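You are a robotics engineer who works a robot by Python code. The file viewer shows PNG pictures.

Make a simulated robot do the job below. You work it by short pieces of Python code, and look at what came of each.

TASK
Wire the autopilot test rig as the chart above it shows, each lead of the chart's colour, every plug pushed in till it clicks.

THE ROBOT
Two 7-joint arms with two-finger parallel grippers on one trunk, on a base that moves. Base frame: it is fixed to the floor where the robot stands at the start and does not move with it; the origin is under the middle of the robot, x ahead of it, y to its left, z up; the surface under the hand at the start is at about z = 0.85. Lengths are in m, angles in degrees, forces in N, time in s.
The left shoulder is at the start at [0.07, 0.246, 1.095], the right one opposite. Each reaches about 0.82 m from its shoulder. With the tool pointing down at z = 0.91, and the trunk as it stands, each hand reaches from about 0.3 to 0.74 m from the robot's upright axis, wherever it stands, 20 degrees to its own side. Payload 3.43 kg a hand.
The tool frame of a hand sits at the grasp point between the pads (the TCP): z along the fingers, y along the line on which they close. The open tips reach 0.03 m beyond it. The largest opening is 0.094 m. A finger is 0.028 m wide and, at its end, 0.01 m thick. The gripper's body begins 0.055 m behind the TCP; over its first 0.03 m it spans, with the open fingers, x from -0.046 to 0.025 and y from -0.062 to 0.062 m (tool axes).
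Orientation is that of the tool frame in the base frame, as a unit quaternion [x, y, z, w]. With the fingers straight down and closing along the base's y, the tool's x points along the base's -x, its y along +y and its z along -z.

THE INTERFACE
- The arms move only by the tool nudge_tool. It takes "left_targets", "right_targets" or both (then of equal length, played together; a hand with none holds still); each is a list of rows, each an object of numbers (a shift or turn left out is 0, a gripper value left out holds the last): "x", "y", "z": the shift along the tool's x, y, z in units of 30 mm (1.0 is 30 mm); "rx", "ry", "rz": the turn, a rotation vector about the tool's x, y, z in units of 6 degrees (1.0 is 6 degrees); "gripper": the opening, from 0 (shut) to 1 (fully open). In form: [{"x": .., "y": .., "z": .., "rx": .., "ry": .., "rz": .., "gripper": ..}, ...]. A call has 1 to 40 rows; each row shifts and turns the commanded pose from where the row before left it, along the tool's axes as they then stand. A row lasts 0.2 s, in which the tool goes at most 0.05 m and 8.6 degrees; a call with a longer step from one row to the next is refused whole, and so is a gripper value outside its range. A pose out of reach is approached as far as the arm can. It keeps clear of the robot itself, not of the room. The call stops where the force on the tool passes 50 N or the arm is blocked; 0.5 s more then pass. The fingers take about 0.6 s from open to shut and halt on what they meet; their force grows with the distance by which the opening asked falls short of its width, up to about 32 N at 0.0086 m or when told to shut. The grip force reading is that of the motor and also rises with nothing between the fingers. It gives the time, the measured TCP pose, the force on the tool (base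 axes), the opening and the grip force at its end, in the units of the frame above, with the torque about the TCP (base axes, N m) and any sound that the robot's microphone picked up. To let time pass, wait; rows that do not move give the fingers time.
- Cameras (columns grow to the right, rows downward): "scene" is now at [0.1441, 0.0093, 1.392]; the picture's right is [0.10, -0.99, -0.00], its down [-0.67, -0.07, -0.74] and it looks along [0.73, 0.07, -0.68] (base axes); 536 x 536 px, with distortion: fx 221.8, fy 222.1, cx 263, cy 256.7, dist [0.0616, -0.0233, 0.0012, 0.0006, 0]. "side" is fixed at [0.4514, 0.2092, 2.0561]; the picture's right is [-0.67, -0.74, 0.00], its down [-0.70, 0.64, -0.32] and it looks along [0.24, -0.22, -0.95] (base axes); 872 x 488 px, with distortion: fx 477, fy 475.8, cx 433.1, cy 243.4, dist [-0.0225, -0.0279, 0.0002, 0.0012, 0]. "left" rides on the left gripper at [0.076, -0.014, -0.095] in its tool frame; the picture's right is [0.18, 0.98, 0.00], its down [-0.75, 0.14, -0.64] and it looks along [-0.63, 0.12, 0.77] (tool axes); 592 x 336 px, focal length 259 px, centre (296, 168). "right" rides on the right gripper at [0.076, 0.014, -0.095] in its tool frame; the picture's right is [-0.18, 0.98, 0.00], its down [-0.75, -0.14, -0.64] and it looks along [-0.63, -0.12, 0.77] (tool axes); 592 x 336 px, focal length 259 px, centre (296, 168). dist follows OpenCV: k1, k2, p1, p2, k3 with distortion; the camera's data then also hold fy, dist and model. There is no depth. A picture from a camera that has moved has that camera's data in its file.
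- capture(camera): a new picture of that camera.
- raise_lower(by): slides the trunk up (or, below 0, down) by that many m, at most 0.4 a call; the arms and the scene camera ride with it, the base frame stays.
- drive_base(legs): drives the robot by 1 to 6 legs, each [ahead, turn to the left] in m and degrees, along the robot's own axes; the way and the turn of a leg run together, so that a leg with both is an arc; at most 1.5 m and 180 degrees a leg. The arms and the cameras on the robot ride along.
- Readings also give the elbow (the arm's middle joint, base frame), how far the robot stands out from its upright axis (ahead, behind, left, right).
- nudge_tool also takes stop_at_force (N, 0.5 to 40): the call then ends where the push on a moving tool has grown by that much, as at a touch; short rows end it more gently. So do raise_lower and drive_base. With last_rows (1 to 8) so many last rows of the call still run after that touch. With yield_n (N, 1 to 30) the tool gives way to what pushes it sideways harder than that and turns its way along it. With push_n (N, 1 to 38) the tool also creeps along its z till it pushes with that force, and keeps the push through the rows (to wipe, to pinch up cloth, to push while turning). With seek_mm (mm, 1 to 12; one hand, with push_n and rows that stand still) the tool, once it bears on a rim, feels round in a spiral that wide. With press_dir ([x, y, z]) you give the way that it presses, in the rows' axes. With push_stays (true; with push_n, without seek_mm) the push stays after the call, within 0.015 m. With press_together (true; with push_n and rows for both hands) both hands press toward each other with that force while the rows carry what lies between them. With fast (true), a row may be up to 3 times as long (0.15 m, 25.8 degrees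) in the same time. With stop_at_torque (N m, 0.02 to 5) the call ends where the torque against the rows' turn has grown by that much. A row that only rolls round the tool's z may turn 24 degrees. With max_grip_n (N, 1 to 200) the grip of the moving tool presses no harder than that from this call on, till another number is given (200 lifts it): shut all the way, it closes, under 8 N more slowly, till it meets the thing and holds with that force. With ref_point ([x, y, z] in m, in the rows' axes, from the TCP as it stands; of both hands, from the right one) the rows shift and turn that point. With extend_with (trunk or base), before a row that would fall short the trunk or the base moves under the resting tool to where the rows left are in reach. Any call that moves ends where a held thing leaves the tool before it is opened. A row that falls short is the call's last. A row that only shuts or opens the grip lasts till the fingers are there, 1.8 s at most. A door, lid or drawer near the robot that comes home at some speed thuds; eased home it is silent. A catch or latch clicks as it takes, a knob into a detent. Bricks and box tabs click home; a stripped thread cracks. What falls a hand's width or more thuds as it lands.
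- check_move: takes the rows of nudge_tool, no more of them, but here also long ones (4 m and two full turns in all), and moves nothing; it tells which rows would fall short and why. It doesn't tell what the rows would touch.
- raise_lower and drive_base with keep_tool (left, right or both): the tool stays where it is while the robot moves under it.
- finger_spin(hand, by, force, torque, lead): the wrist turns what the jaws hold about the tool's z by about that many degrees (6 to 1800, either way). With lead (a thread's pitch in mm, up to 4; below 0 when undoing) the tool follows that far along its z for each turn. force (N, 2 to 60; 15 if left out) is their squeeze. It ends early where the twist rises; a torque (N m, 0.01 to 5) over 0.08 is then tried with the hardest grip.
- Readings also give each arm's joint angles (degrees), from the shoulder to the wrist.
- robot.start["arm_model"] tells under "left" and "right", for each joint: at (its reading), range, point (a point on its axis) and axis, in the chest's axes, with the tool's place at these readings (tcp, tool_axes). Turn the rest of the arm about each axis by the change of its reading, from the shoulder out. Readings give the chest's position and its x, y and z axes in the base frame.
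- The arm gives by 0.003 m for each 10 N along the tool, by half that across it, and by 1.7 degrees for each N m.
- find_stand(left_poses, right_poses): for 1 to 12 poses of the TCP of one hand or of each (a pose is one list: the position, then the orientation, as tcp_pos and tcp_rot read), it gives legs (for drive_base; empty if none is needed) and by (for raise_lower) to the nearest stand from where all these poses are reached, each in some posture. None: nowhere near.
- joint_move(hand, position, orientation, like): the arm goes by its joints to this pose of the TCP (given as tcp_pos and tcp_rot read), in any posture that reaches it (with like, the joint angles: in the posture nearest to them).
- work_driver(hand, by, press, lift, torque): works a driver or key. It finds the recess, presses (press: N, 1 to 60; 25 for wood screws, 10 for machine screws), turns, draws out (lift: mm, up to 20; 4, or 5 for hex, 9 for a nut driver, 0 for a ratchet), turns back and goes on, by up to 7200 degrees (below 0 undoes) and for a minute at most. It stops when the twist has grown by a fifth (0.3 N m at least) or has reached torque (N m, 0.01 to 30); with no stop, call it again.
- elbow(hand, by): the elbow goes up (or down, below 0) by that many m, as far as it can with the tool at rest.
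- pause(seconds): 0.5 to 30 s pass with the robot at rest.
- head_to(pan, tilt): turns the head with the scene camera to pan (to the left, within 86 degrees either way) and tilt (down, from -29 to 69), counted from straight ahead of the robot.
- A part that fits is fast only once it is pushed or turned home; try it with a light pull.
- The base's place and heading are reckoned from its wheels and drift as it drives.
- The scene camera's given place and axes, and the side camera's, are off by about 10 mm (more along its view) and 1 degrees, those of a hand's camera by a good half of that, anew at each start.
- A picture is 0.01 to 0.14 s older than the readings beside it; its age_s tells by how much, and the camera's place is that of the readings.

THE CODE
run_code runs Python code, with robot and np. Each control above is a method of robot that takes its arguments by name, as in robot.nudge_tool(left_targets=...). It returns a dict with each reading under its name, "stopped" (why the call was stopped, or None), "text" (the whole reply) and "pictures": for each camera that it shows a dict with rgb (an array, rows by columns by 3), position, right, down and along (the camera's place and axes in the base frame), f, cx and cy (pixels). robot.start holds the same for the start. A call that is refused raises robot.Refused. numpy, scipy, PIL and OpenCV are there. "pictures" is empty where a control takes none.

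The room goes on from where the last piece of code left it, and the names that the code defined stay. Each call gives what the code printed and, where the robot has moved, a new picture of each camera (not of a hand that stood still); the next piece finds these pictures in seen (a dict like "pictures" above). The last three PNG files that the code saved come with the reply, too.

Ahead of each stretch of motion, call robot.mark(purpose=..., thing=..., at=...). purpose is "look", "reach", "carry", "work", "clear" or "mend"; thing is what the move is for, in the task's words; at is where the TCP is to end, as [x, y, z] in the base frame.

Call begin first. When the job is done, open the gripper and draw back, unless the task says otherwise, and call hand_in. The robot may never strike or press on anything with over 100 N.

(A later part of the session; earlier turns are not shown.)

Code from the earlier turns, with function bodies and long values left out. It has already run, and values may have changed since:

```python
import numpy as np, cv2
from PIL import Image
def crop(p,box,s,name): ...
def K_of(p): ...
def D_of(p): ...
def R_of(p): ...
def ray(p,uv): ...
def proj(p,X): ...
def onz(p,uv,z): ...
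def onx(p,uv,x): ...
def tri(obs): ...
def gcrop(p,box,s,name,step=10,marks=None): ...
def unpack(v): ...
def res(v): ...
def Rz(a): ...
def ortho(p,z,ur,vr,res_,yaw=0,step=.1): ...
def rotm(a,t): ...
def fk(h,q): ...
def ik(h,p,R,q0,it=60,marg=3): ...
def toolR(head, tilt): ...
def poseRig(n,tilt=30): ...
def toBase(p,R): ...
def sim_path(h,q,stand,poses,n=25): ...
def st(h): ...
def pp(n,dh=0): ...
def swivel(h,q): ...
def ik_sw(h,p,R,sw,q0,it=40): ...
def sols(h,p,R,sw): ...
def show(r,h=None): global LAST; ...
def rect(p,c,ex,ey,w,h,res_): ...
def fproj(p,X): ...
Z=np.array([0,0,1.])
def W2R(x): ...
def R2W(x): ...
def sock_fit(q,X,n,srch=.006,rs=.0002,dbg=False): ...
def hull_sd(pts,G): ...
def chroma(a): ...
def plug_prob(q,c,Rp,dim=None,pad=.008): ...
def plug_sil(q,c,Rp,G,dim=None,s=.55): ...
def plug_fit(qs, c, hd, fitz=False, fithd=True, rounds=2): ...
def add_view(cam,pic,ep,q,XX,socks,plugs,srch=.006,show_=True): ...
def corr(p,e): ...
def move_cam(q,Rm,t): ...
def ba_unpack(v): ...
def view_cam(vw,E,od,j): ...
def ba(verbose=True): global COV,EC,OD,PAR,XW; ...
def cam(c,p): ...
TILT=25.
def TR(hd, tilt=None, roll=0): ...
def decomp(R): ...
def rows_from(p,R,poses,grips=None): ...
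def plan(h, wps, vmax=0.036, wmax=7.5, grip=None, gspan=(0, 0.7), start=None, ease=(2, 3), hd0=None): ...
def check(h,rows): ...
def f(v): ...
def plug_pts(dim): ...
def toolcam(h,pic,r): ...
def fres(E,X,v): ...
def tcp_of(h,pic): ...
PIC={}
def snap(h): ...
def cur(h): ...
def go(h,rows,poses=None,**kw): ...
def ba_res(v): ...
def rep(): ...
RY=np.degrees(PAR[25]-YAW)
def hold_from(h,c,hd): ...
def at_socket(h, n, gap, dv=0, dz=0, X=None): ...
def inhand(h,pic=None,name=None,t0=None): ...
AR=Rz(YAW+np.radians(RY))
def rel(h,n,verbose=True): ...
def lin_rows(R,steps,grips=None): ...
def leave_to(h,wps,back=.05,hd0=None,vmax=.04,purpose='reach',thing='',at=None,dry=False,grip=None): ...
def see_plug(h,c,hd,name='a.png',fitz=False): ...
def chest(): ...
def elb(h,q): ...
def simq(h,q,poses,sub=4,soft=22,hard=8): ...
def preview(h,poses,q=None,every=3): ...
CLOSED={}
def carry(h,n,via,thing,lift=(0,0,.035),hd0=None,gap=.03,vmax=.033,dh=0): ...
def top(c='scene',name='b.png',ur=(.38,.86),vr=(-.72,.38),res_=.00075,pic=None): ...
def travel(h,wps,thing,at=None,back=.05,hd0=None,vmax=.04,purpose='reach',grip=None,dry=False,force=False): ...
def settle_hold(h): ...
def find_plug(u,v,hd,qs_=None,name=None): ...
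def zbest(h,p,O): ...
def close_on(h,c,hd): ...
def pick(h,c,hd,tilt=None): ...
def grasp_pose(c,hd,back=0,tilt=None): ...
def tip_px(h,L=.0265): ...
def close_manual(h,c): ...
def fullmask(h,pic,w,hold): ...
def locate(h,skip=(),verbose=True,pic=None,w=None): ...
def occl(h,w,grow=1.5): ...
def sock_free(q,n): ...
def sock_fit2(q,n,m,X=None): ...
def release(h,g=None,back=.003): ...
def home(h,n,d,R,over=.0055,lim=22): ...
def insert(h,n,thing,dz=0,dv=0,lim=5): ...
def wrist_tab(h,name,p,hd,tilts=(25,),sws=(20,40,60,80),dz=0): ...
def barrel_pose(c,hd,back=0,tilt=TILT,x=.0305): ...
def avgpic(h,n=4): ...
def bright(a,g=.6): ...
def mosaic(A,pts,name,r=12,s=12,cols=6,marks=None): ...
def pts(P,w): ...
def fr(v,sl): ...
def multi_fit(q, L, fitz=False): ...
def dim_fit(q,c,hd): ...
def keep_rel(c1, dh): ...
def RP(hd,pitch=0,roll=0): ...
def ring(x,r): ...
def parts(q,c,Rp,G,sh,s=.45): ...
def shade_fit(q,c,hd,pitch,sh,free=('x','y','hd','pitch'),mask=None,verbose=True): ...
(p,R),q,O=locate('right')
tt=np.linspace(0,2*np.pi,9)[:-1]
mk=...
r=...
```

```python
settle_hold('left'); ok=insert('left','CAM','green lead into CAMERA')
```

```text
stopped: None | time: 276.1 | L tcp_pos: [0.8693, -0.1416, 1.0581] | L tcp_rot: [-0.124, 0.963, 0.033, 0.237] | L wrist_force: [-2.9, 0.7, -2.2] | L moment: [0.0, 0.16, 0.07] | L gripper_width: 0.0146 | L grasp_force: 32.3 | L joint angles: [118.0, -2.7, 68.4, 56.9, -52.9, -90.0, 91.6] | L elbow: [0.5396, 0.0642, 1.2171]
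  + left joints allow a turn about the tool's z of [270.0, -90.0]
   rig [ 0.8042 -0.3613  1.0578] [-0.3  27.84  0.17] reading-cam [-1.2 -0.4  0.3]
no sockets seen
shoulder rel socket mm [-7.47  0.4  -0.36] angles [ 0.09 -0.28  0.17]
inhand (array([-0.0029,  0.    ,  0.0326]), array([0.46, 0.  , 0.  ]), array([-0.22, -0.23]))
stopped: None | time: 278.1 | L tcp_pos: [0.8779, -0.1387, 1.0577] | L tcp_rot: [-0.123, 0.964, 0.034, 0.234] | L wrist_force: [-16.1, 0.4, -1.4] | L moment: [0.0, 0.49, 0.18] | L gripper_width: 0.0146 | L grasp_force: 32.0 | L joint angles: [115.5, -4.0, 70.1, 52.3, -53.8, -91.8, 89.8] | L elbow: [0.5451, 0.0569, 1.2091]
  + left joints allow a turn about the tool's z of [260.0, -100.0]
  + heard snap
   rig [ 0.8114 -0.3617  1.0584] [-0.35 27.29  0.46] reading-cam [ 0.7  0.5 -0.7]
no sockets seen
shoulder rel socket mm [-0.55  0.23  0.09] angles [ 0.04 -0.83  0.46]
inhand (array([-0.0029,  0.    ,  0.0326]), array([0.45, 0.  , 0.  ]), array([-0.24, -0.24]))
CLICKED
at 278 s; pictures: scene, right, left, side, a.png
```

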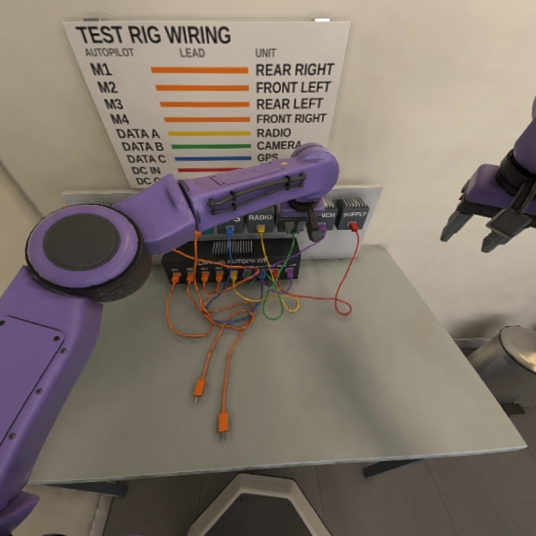

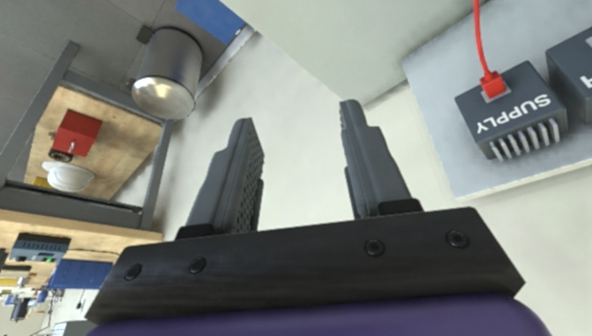

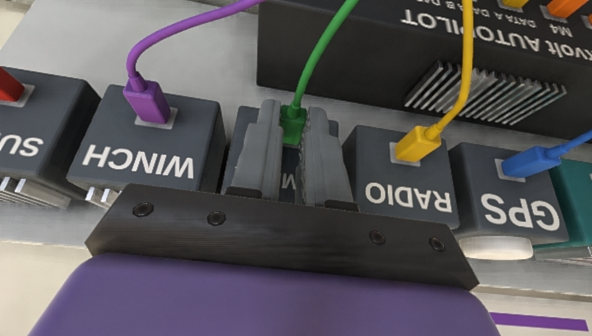

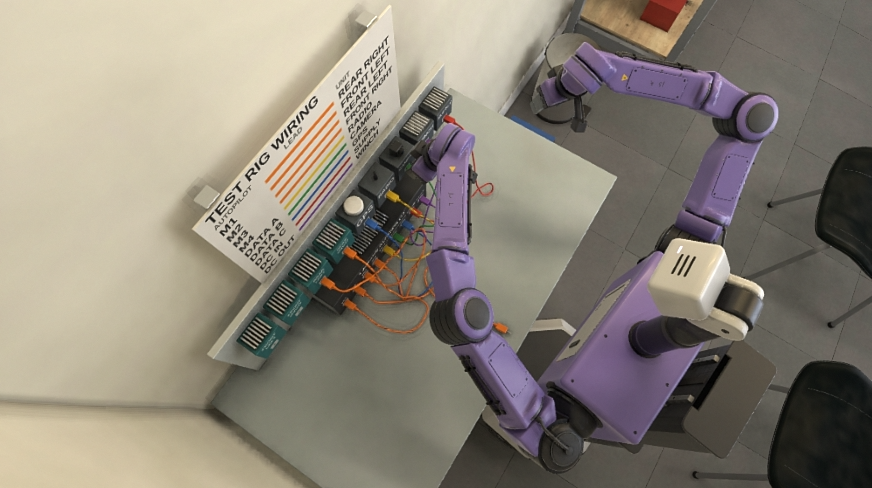

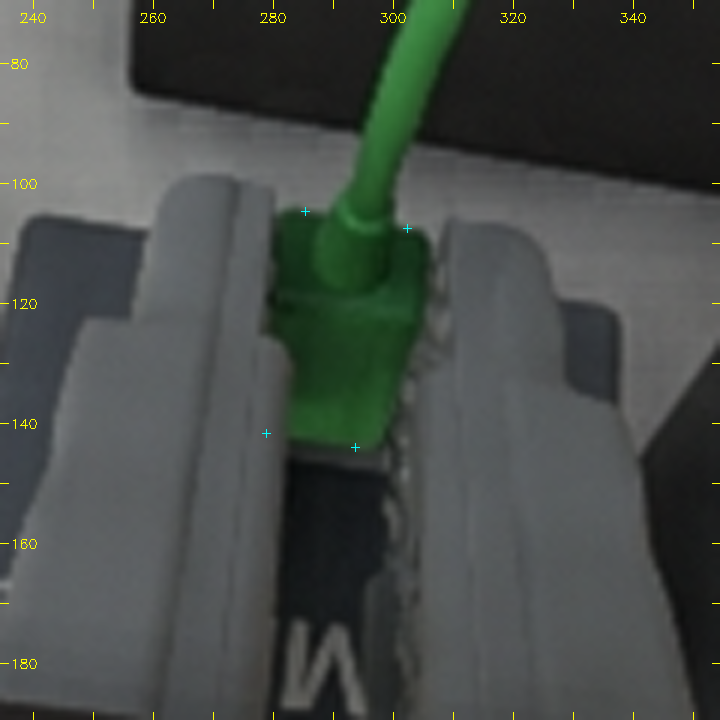

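```python
release('left',back=.005)
qs=top(ur=(.42,.86),vr=(-.36,.08),res_=.0004); qd=top('side','c.png',ur=(.42,.86),vr=(-.36,.08),res_=.0004)
cB,hB=find_plug(.513,-.13,170,[qs]); cC,hC=find_plug(.451,-.184,182,[qs]); hB-=360; hC-=360
wps=[(np.array([.67,-.28,1.12]),-35,26),(np.array([.585,-.17,1.05]),-125,TILT),(grasp_pose(cB,hB,.06),hB,TILT)]
r=travel('left',wps,"M2 lead's free orange plug",at=R2W(grasp_pose(cB,hB)),hd0=0,dry=True)
```

```text
stopped: None | time: 279.4 | L tcp_pos: [0.8799, -0.1389, 1.0575] | L tcp_rot: [-0.123, 0.962, 0.034, 0.242] | L wrist_force: [0.1, -0.1, 0.8] | L moment: [0.02, 0.0, 0.0] | L gripper_width: 0.0296 | L grasp_force: 0.1 | L joint angles: [116.3, -3.1, 69.6, 54.7, -54.9, -90.5, 90.8] | L elbow: [0.5429, 0.0633, 1.2146]
  + left joints allow a turn about the tool's z of [270.0, -90.0]
plug [ 0.5134 -0.1304  0.8564] 169.6 0.056
plug [ 0.4518 -0.1839  0.8564] 182.9 0.066
30 every row is in reach
   0 [118.  -3.  70.  55. -54. -92.  91.] [ 0.536 -0.079  1.222] 58
   5 [127.  24.  80.  96. -50. -91.  82.] [0.52  0.059 1.258] 66
   10 [118.  44.  91. 113. -43. -92.  45.] [0.51  0.149 1.205] 81
   15 [107.  54.  98. 117. -31. -98.   6.] [0.499 0.188 1.157] 90
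   20 [  98.   55.  100.  116.  -20. -111.  -25.] [0.502 0.191 1.129] 93
   25 [  90.   52.   99.  116.  -17. -125.  -49.] [0.515 0.177 1.102] 94
   29 [  85.   49.   98.  117.  -19. -132.  -62.] [0.525 0.164 1.082] 95
at 279 s; pictures: scene, right, left, side, b.png, c.png
```

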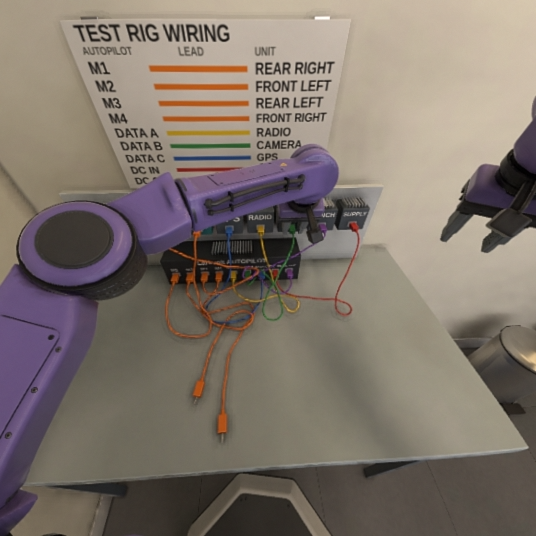

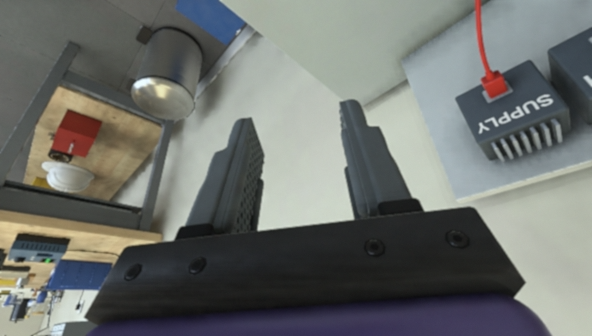

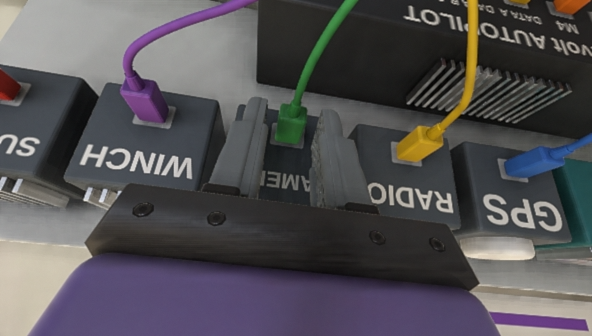

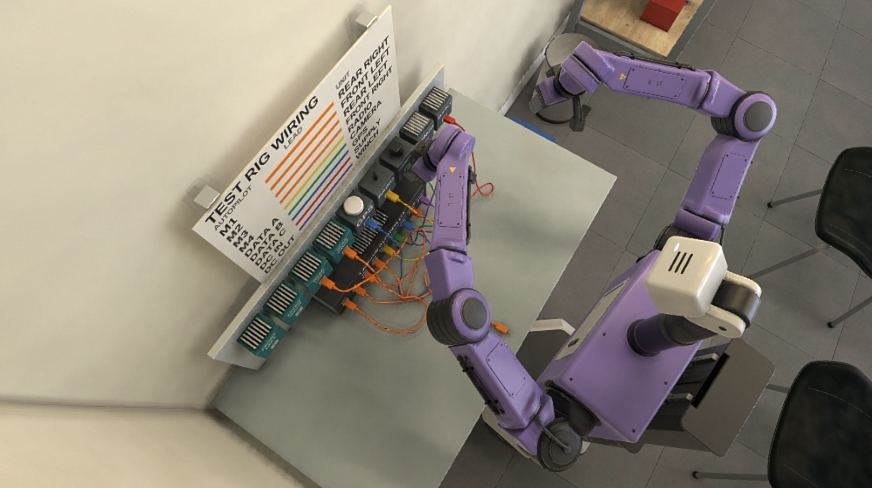

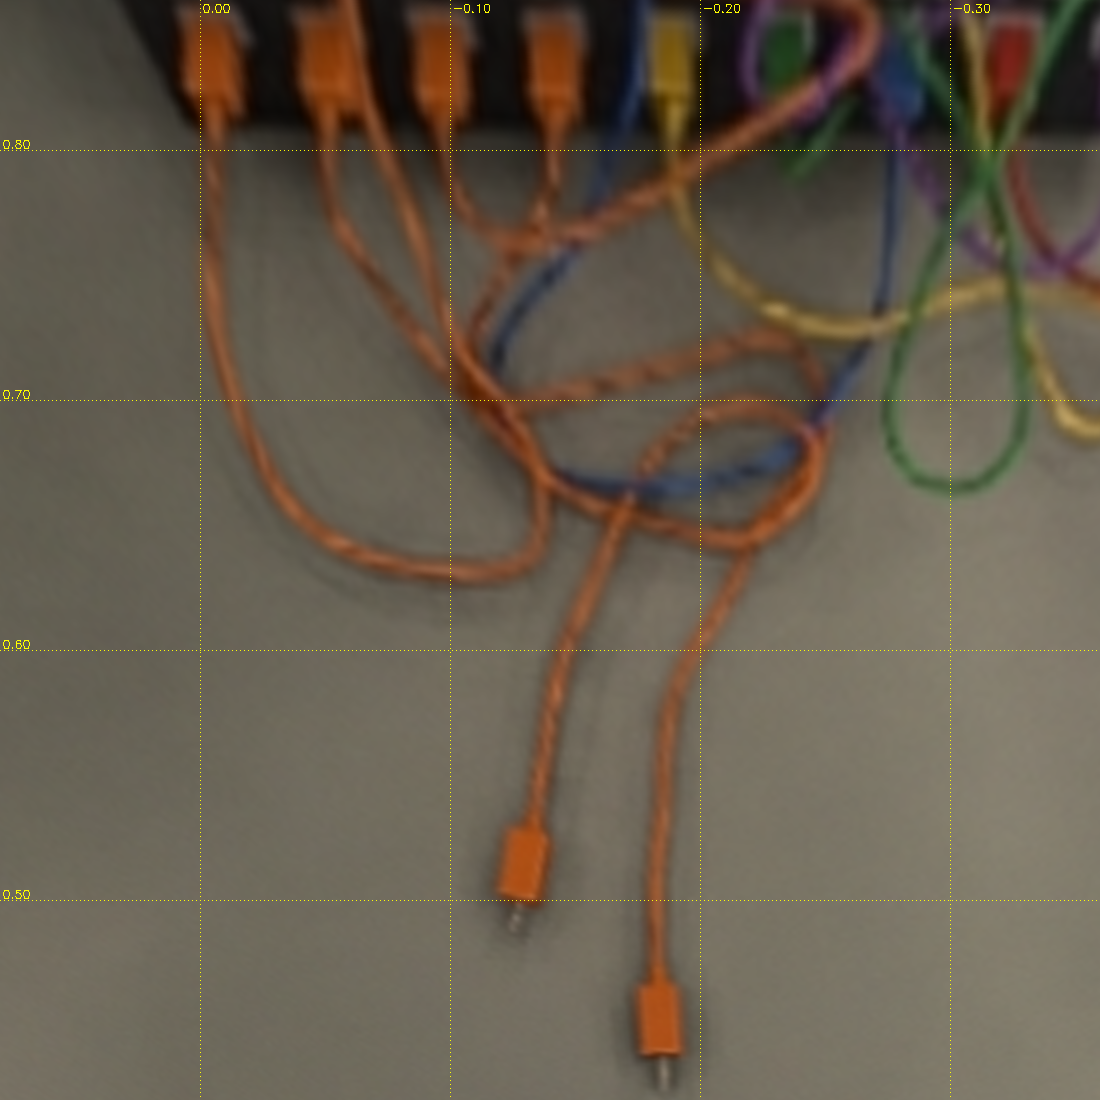

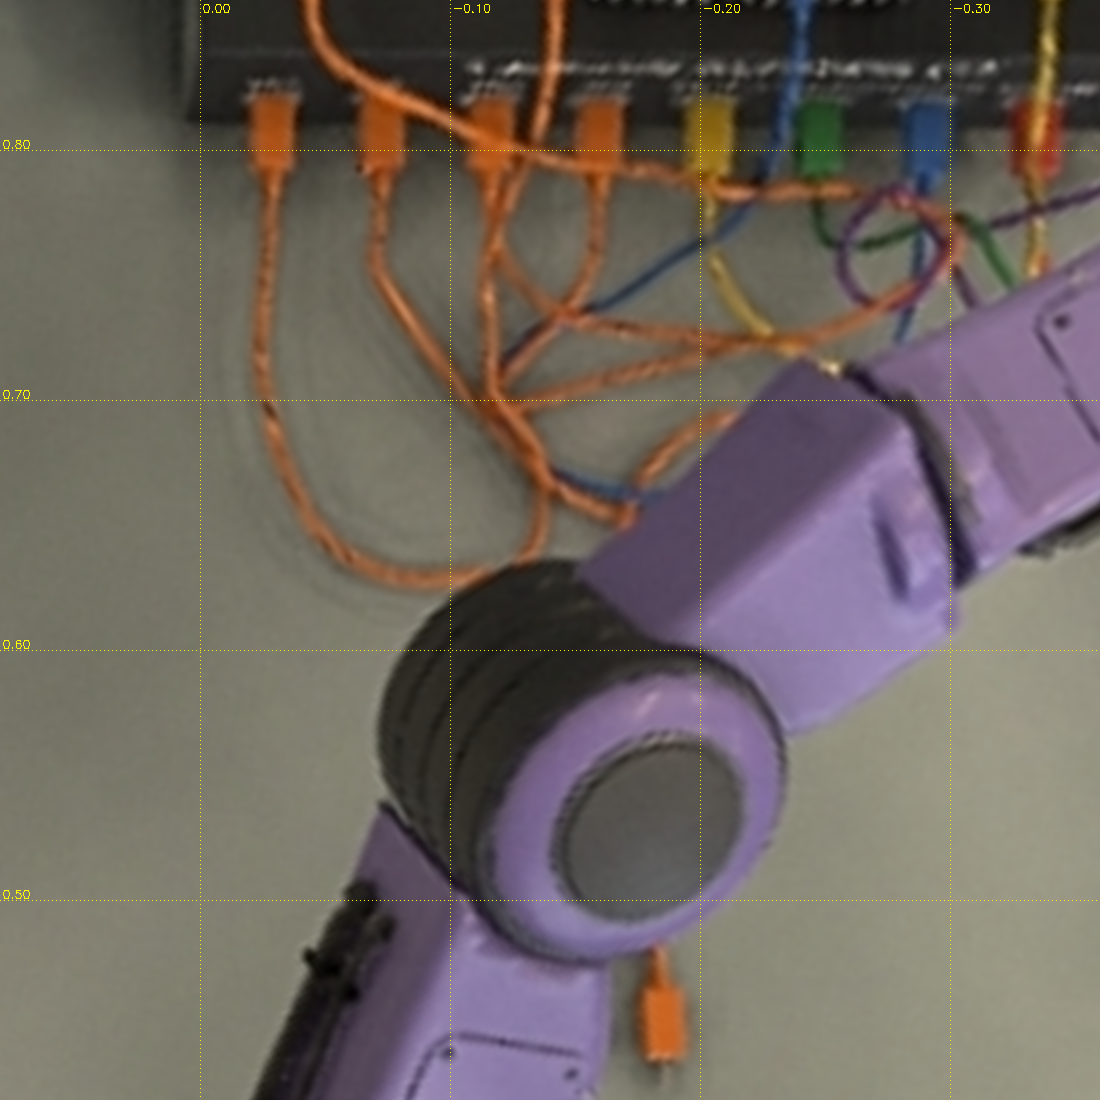

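```python
r=travel('left',wps,"M2 lead's free orange plug",at=R2W(grasp_pose(cB,hB)),hd0=0)
cB,hB=see_plug('left',cB,hB)
```

```text
30 every row is in reach
   0 [118.  -3.  70.  55. -54. -92.  91.] [ 0.536 -0.079  1.222] 58
   5 [127.  24.  80.  96. -50. -91.  82.] [0.52  0.059 1.258] 66
   10 [118.  44.  91. 113. -43. -92.  45.] [0.51  0.149 1.205] 81
   15 [107.  54.  98. 117. -31. -98.   6.] [0.499 0.188 1.157] 90
   20 [  98.   55.  100.  116.  -20. -111.  -25.] [0.502 0.191 1.129] 93
   25 [  90.   52.   99.  116.  -17. -125.  -49.] [0.515 0.177 1.102] 94
   29 [  85.   49.   98.  117.  -19. -132.  -62.] [0.525 0.164 1.082] 95
stopped: None | time: 285.8 | L tcp_pos: [0.5698, 0.0097, 0.9386] | L tcp_rot: [0.975, 0.036, -0.22, 0.011] | L wrist_force: [0.0, -0.3, -0.8] | L moment: [0.01, 0.04, 0.0] | L gripper_width: 0.0296 | L grasp_force: 0.1 | L joint angles: [83.7, 48.5, 98.7, 116.7, -19.3, -132.6, -61.7] | L elbow: [0.464, 0.2934, 1.0805]
  + left joints allow a turn about the tool's z of [140.0, -330.0]
   rig [ 0.5533 -0.1369  0.9393] [169.2   25.38   0.43] reading-cam [-0.4 -1.2 -0.7]
   off aim mm [-0.2  0.9  0.2] [-0.36  0.38  0.43]
no sockets seen
plug [ 0.5139 -0.1295  0.8564] -190.4 err 0.057 moved mm [0.5 0.9 0. ]
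at 286 s; pictures: scene, left, side, a.png
```

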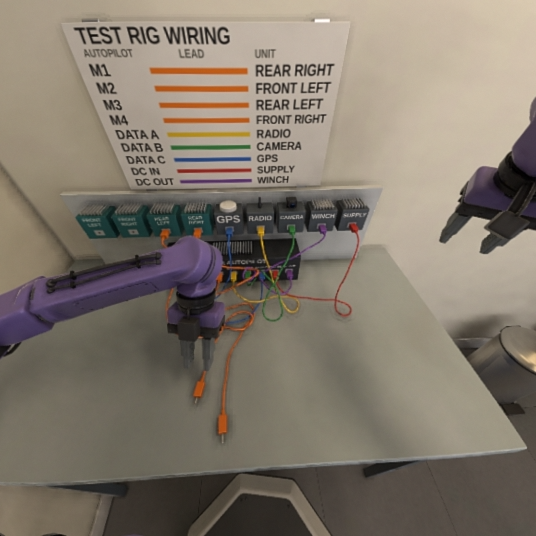

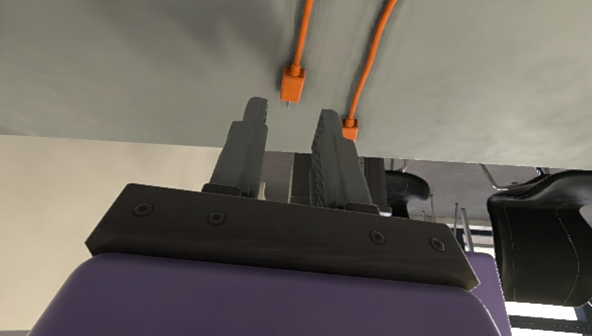

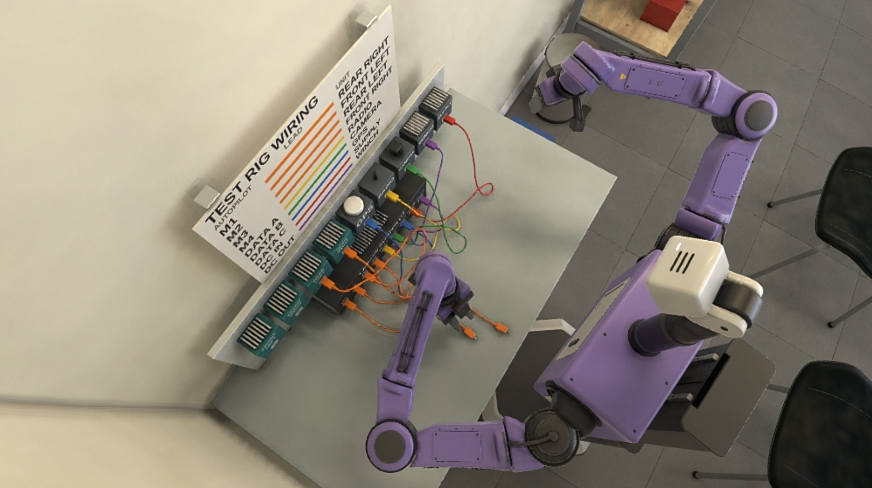

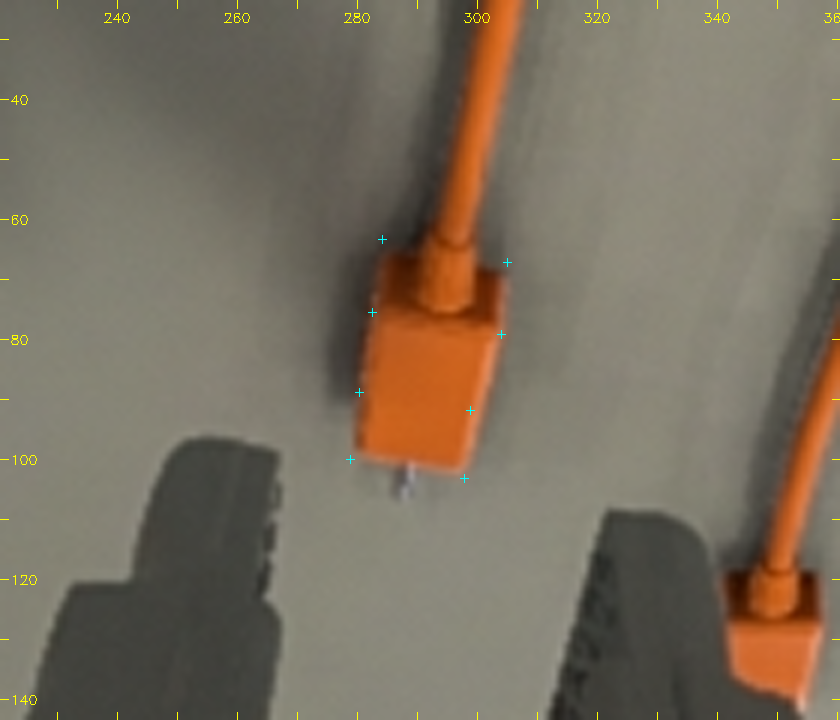

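```python
ok=pick('left',cB,hB); print(ok); inhand('left',name='a.png')
h='left'; p,R=cur(h)
wps=[(W2R(p)+[0,.004,.035],-186,TILT),(np.array([.56,-.06,.985]),-120,TILT),(np.array([.63,.02,1.03]),-55,TILT),(np.array([.72,.11,1.055]),-10,TILT),at_socket(h,'FL',.032)]
rows,poses=plan(h,wps,vmax=.03,hd0=-190); print(len(rows),check(h,rows)); preview(h,poses,every=3)
```

```text
stopped: None | time: 287.4 | L tcp_pos: [0.5456, 0.0073, 0.8859] | L tcp_rot: [0.975, 0.041, -0.217, 0.007] | L wrist_force: [-0.2, -0.9, 0.1] | L moment: [0.01, 0.05, 0.01] | L gripper_width: 0.0296 | L grasp_force: 0.1 | L joint angles: [75.2, 50.5, 98.8, 121.8, -30.7, -127.0, -63.4] | L elbow: [0.4548, 0.3001, 1.0469]
  + left joints allow a turn about the tool's z of [140.0, -330.0]
   rig [ 0.5277 -0.1331  0.8861] [169.72  25.05  -0.26] reading-cam [ 1.2 -1.1 -0.2]
   off aim mm [-1.4 -0.9  1.4] [ 0.09  0.05 -0.26]
no sockets seen
fingertips in plug frame mm [-2.5  0.2  2.5] turn 0.1 err 0.1 force [-0.2, -0.9, 0.1]
stopped: None | time: 287.9 | L tcp_pos: [0.5456, 0.0073, 0.8858] | L tcp_rot: [0.975, 0.041, -0.217, 0.007] | L wrist_force: [0.0, 0.5, 1.0] | L moment: [0.0, 0.03, -0.01] | L gripper_width: 0.0144 | L grasp_force: 32.0 | L joint angles: [75.2, 50.5, 98.8, 121.8, -30.7, -127.0, -63.4] | L elbow: [0.4548, 0.3001, 1.0469]
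  + left_mean force [-0.32, 0.27, 0.32]
  + right_mean force [-0.3, -0.15, 0.04]
  + left joints allow a turn about the tool's z of [140.0, -330.0]
   rig [ 0.5277 -0.133   0.8861] [169.73  25.06  -0.27] reading-cam [ 1.2 -1.1 -0.3]
no sockets seen
inhand (array([-0.0022,  0.    ,  0.0337]), array([1.03, 0.  , 0.  ]), array([0.2, 0.2]))
HOLD {'t': array([-0.0022,  0.    ,  0.0337]), 'tilt': np.float64(25.057146723299773)} plug frame [ 16.2574   0.     -29.5894]
True
30 every row is in reach
   0 [  77.   51.   99.  123.  -28. -127.  -62.] [0.512 0.176 1.054] 97
   3 [  84.   60.  101.  125.  -22. -123.  -52.] [0.488 0.207 1.082] 95
   6 [  85.   70.  103.  127.  -23. -116.  -42.] [0.449 0.239 1.091] 94
   9 [  86.   79.  104.  129.  -26. -108.  -32.] [0.409 0.262 1.098] 94
   12 [  88.   87.  106.  130.  -29. -103.  -20.] [0.372 0.277 1.102] 94
   15 [ 90.  92. 107. 130. -34. -99.  -5.] [0.346 0.283 1.104] 95
   18 [ 91.  94. 109. 129. -41. -97.  13.] [0.334 0.286 1.105] 96
   21 [ 91.  94. 110. 125. -48. -99.  31.] [0.334 0.286 1.106] 98
   24 [  91.   90.  111.  118.  -55. -103.   50.] [0.351 0.282 1.107] 100
   27 [  91.   81.  111.  102.  -62. -108.   60.] [0.397 0.267 1.107] 103
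   29 [  91.   77.  111.   96.  -64. -108.   59.] [0.414 0.26  1.108] 104
at 288 s; pictures: scene, left, side, a.png
```

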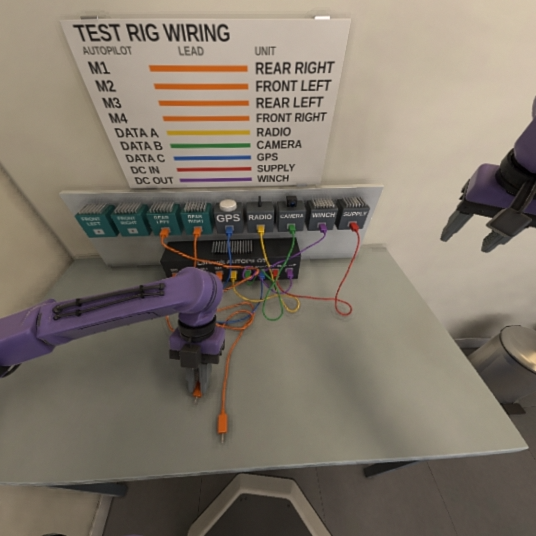

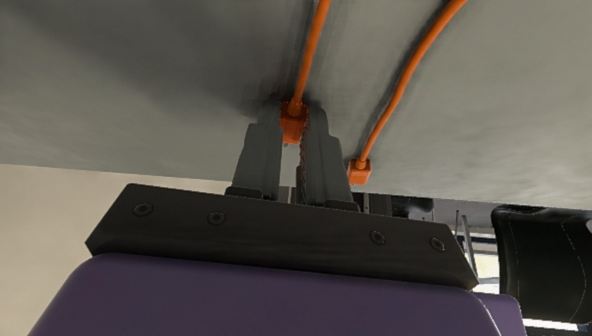

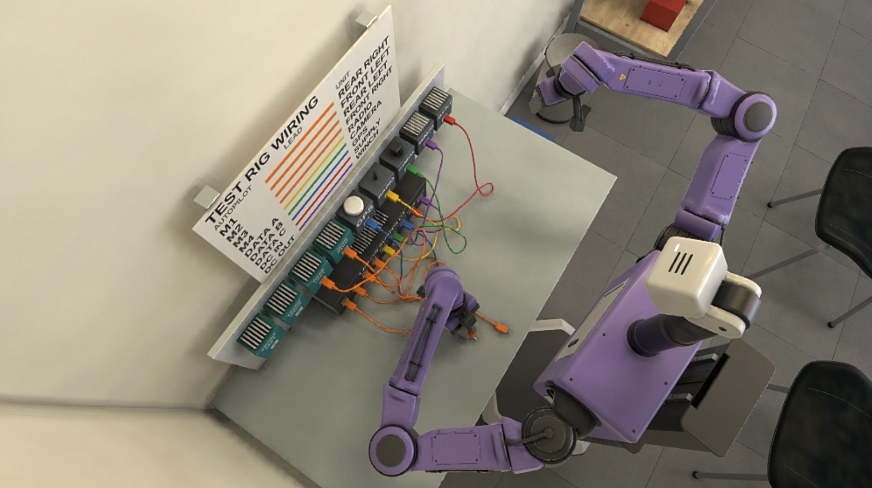

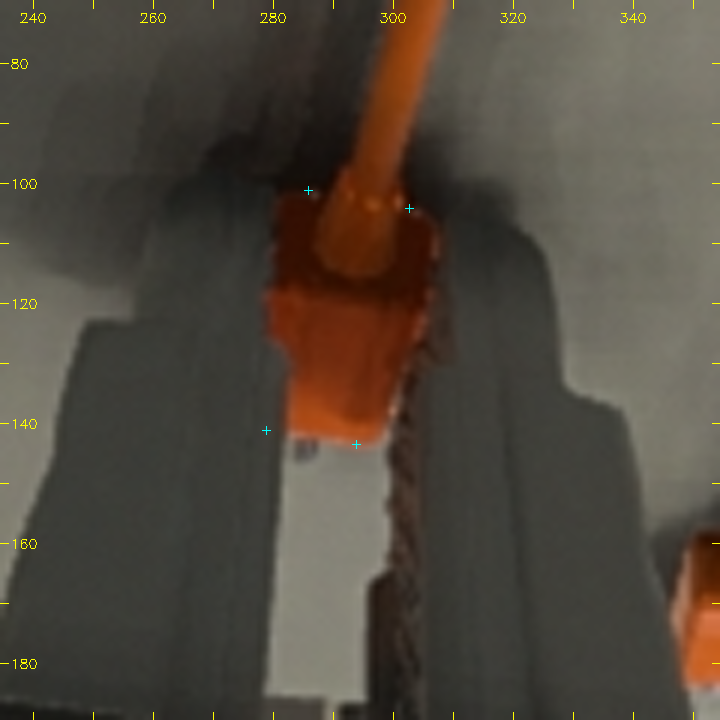

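```python
k=18
robot.mark(purpose='carry',thing='M2 orange lead to FRONT LEFT',at=list(R2W(at_socket(h,'FL',0)[0])))
r=go(h,rows[:k],poses[:k])
qs=top(ur=(.42,.9),vr=(-.40,.2),res_=.0005); qd=top('side','c.png',ur=(.42,.9),vr=(-.40,.2),res_=.0005)
gcrop(PIC['left'],(0,0,592,240),2.5,'a.png',step=50);
```

```text
stopped: None | time: 292.0 | L tcp_pos: [0.5906, 0.1555, 1.0201] | L tcp_rot: [0.447, 0.867, -0.097, 0.197] | L wrist_force: [0.7, -0.4, -0.1] | L moment: [-0.01, -0.04, 0.01] | L gripper_width: 0.0149 | L grasp_force: 31.5 | L joint angles: [97.1, 93.6, 102.0, 130.1, -38.6, -97.5, 6.8] | L elbow: [0.2511, 0.3632, 1.0993]
  + left joints allow a turn about the tool's z of [180.0, -160.0]
   rig [ 0.6104 -0.0021  1.0211] [-69.59  25.32   0.33] reading-cam [ 0.3 -0.6 -1. ]
   off aim mm [ 0.1 -1.3  0.1] [-0.12  0.32  0.33]
at 292 s; pictures: scene, left, side, b.png, c.png, a.png
```

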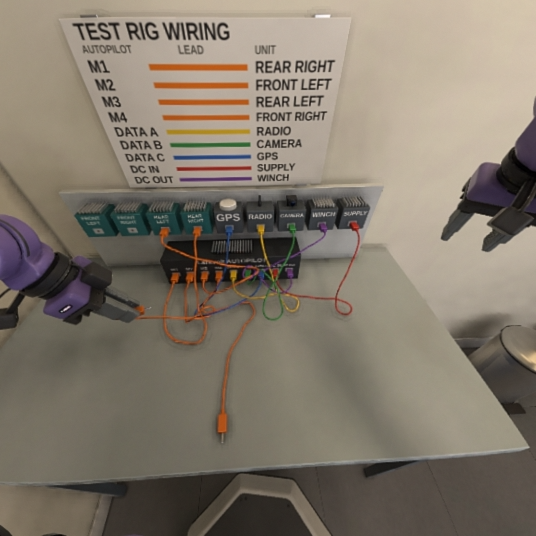

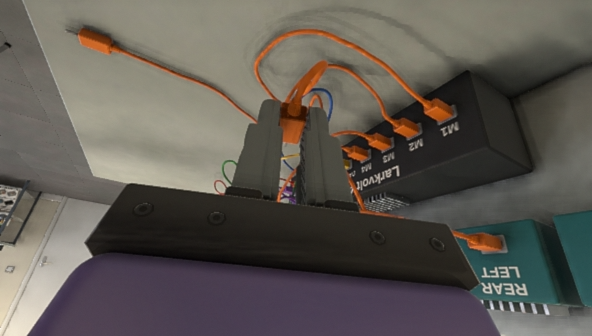

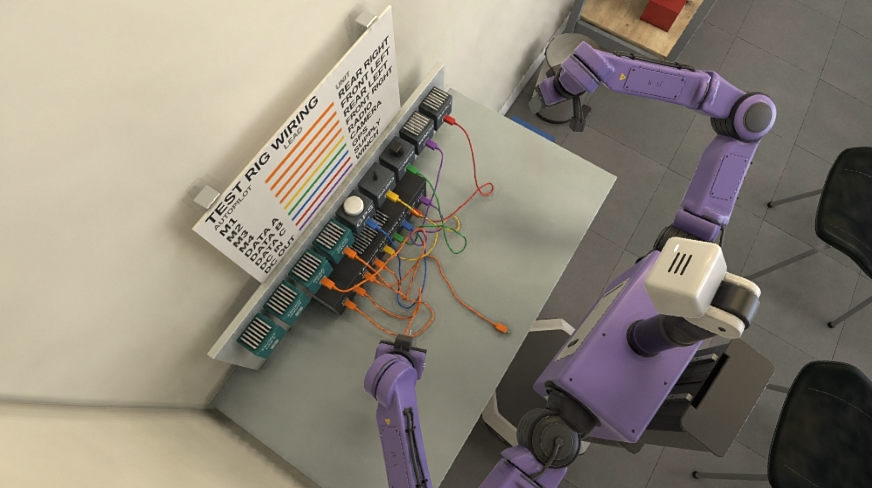

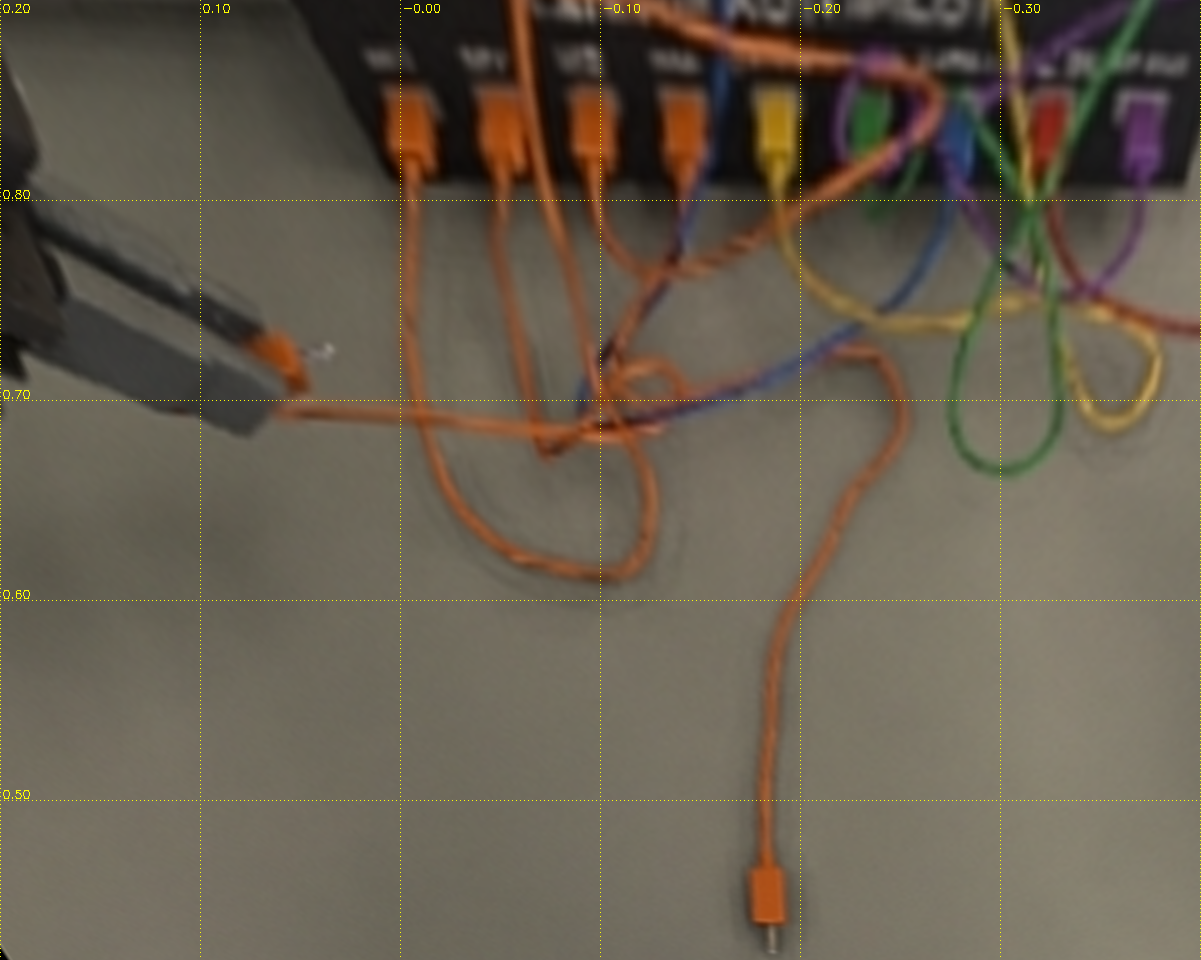

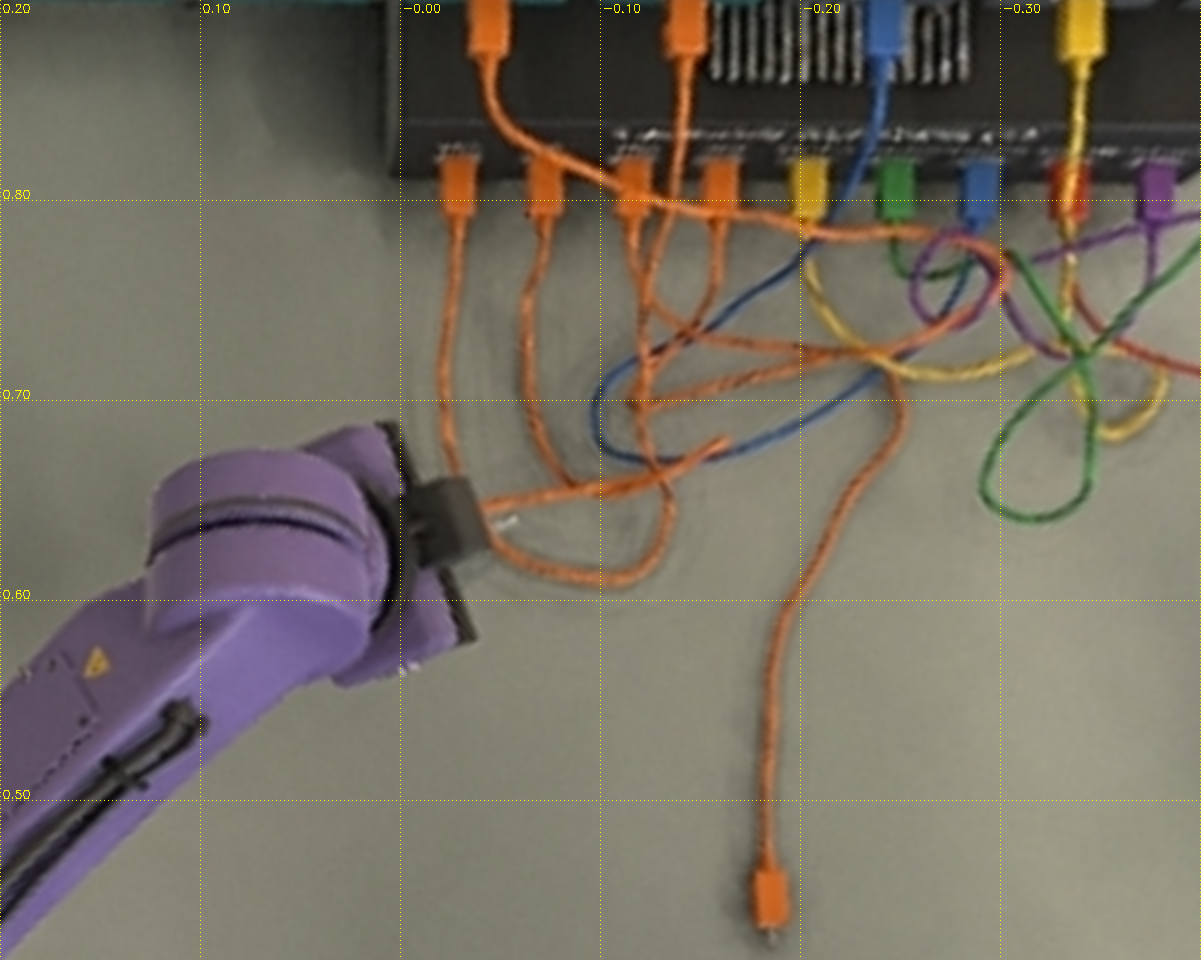

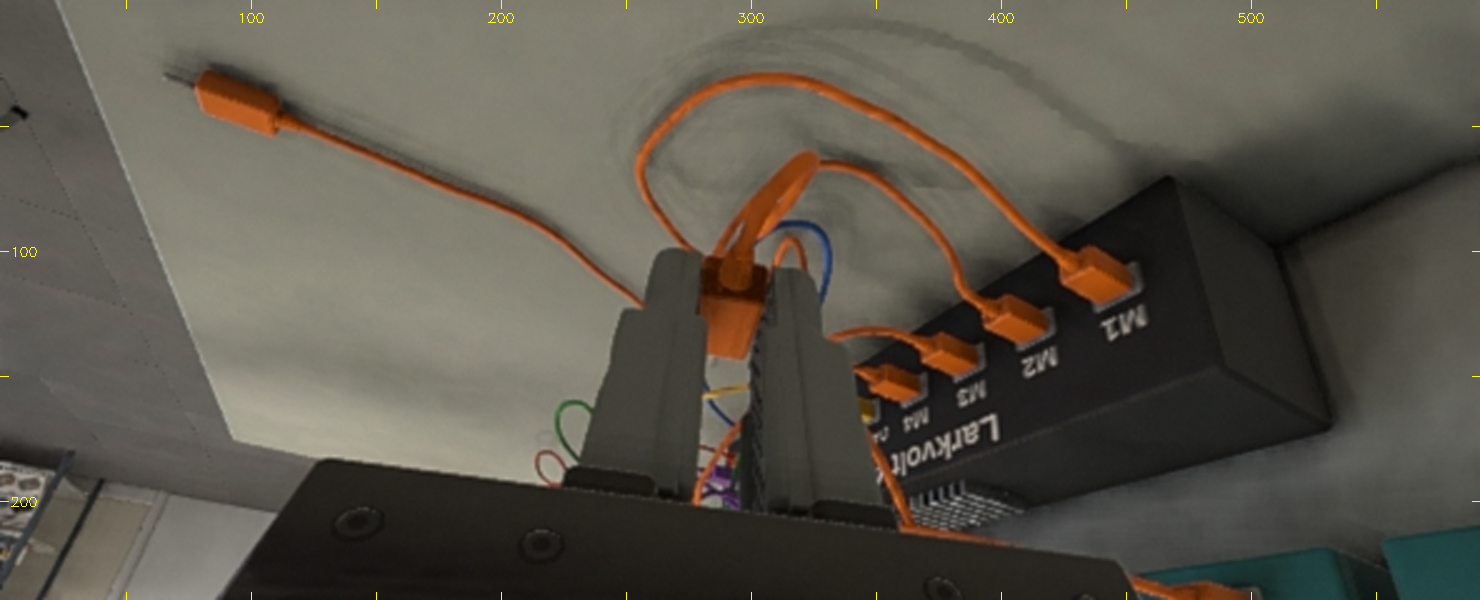

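```python
k2=23; print(W2R(poses[k2-1][0]))
r=go(h,rows[k:k2],poses[:k2])
if not r['stopped'] and np.linalg.norm(r['left_wrist_force'])<3:
    r=go(h,rows[k2:],poses,stop_at_force=5); print('inhand',inhand(h)); rel(h,'FL')
a=gcrop(CLOSED[h],(220,60,380,200),5,None); b=gcrop(PIC[h],(220,60,380,200),5,None,marks=fproj(cam(h,PIC[h]),XW['FL']))
Image.fromarray(np.hstack([a,b])).save('a.png')
qs=top(ur=(.42,.9),vr=(-.40,.2),res_=.0005); qd=top('side','c.png',ur=(.42,.9),vr=(-.40,.2),res_=.0005)
```

```text
[0.6638 0.0582 1.0426]
stopped: None | time: 293.6 | L tcp_pos: [0.6282, 0.2269, 1.0429] | L tcp_rot: [0.151, 0.964, -0.034, 0.217] | L wrist_force: [-0.9, -0.1, -0.3] | L moment: [-0.03, -0.02, 0.05] | L gripper_width: 0.0148 | L grasp_force: 32.1 | L joint angles: [98.0, 93.4, 103.4, 124.1, -50.7, -99.6, 38.3] | L elbow: [0.2505, 0.3637, 1.1058]
  + left joints allow a turn about the tool's z of [210.0, -130.0]
   rig [0.6657 0.0571 1.0431] [-32.79  25.31   0.03] reading-cam [-0.1 -0.5 -0.2]
   off aim mm [ 1.9 -1.2  0.5] [0.23 0.31 0.03]
stopped: None | time: 300.2 | L tcp_pos: [0.721, 0.3411, 1.06] | L tcp_rot: [-0.125, 0.968, 0.03, 0.217] | L wrist_force: [-0.5, -0.3, -0.7] | L moment: [-0.06, -0.04, 0.02] | L gripper_width: 0.0148 | L grasp_force: 32.8 | L joint angles: [99.9, 78.1, 100.3, 96.3, -63.8, -105.2, 58.6] | L elbow: [0.3271, 0.3594, 1.1184]
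  + left joints allow a turn about the tool's z of [230.0, -110.0]
   rig [0.7849 0.144  1.0615] [-0.25 25.2   0.18] reading-cam [-0.1 -1.2 -1.5]
   off aim mm [0.7 0.3 1.2] [0.14 0.14 0.18]
inhand (array([-0.0025,  0.    ,  0.0338]), array([0.35, 0.  , 0.  ]), array([0.08, 0.07]))
located by [('FL', 0.97, [-0.2, 0.2]), ('FR', 1.0, [-0.6, 0.2])] shift mm [ 0.5  0.3 -0.5] rms px 0.04
shoulder rel socket mm [-30.75   0.68   0.72] angles [0.17 0.16 0.18]
at 301 s; pictures: scene, left, side, a.png, b.png, c.png
```

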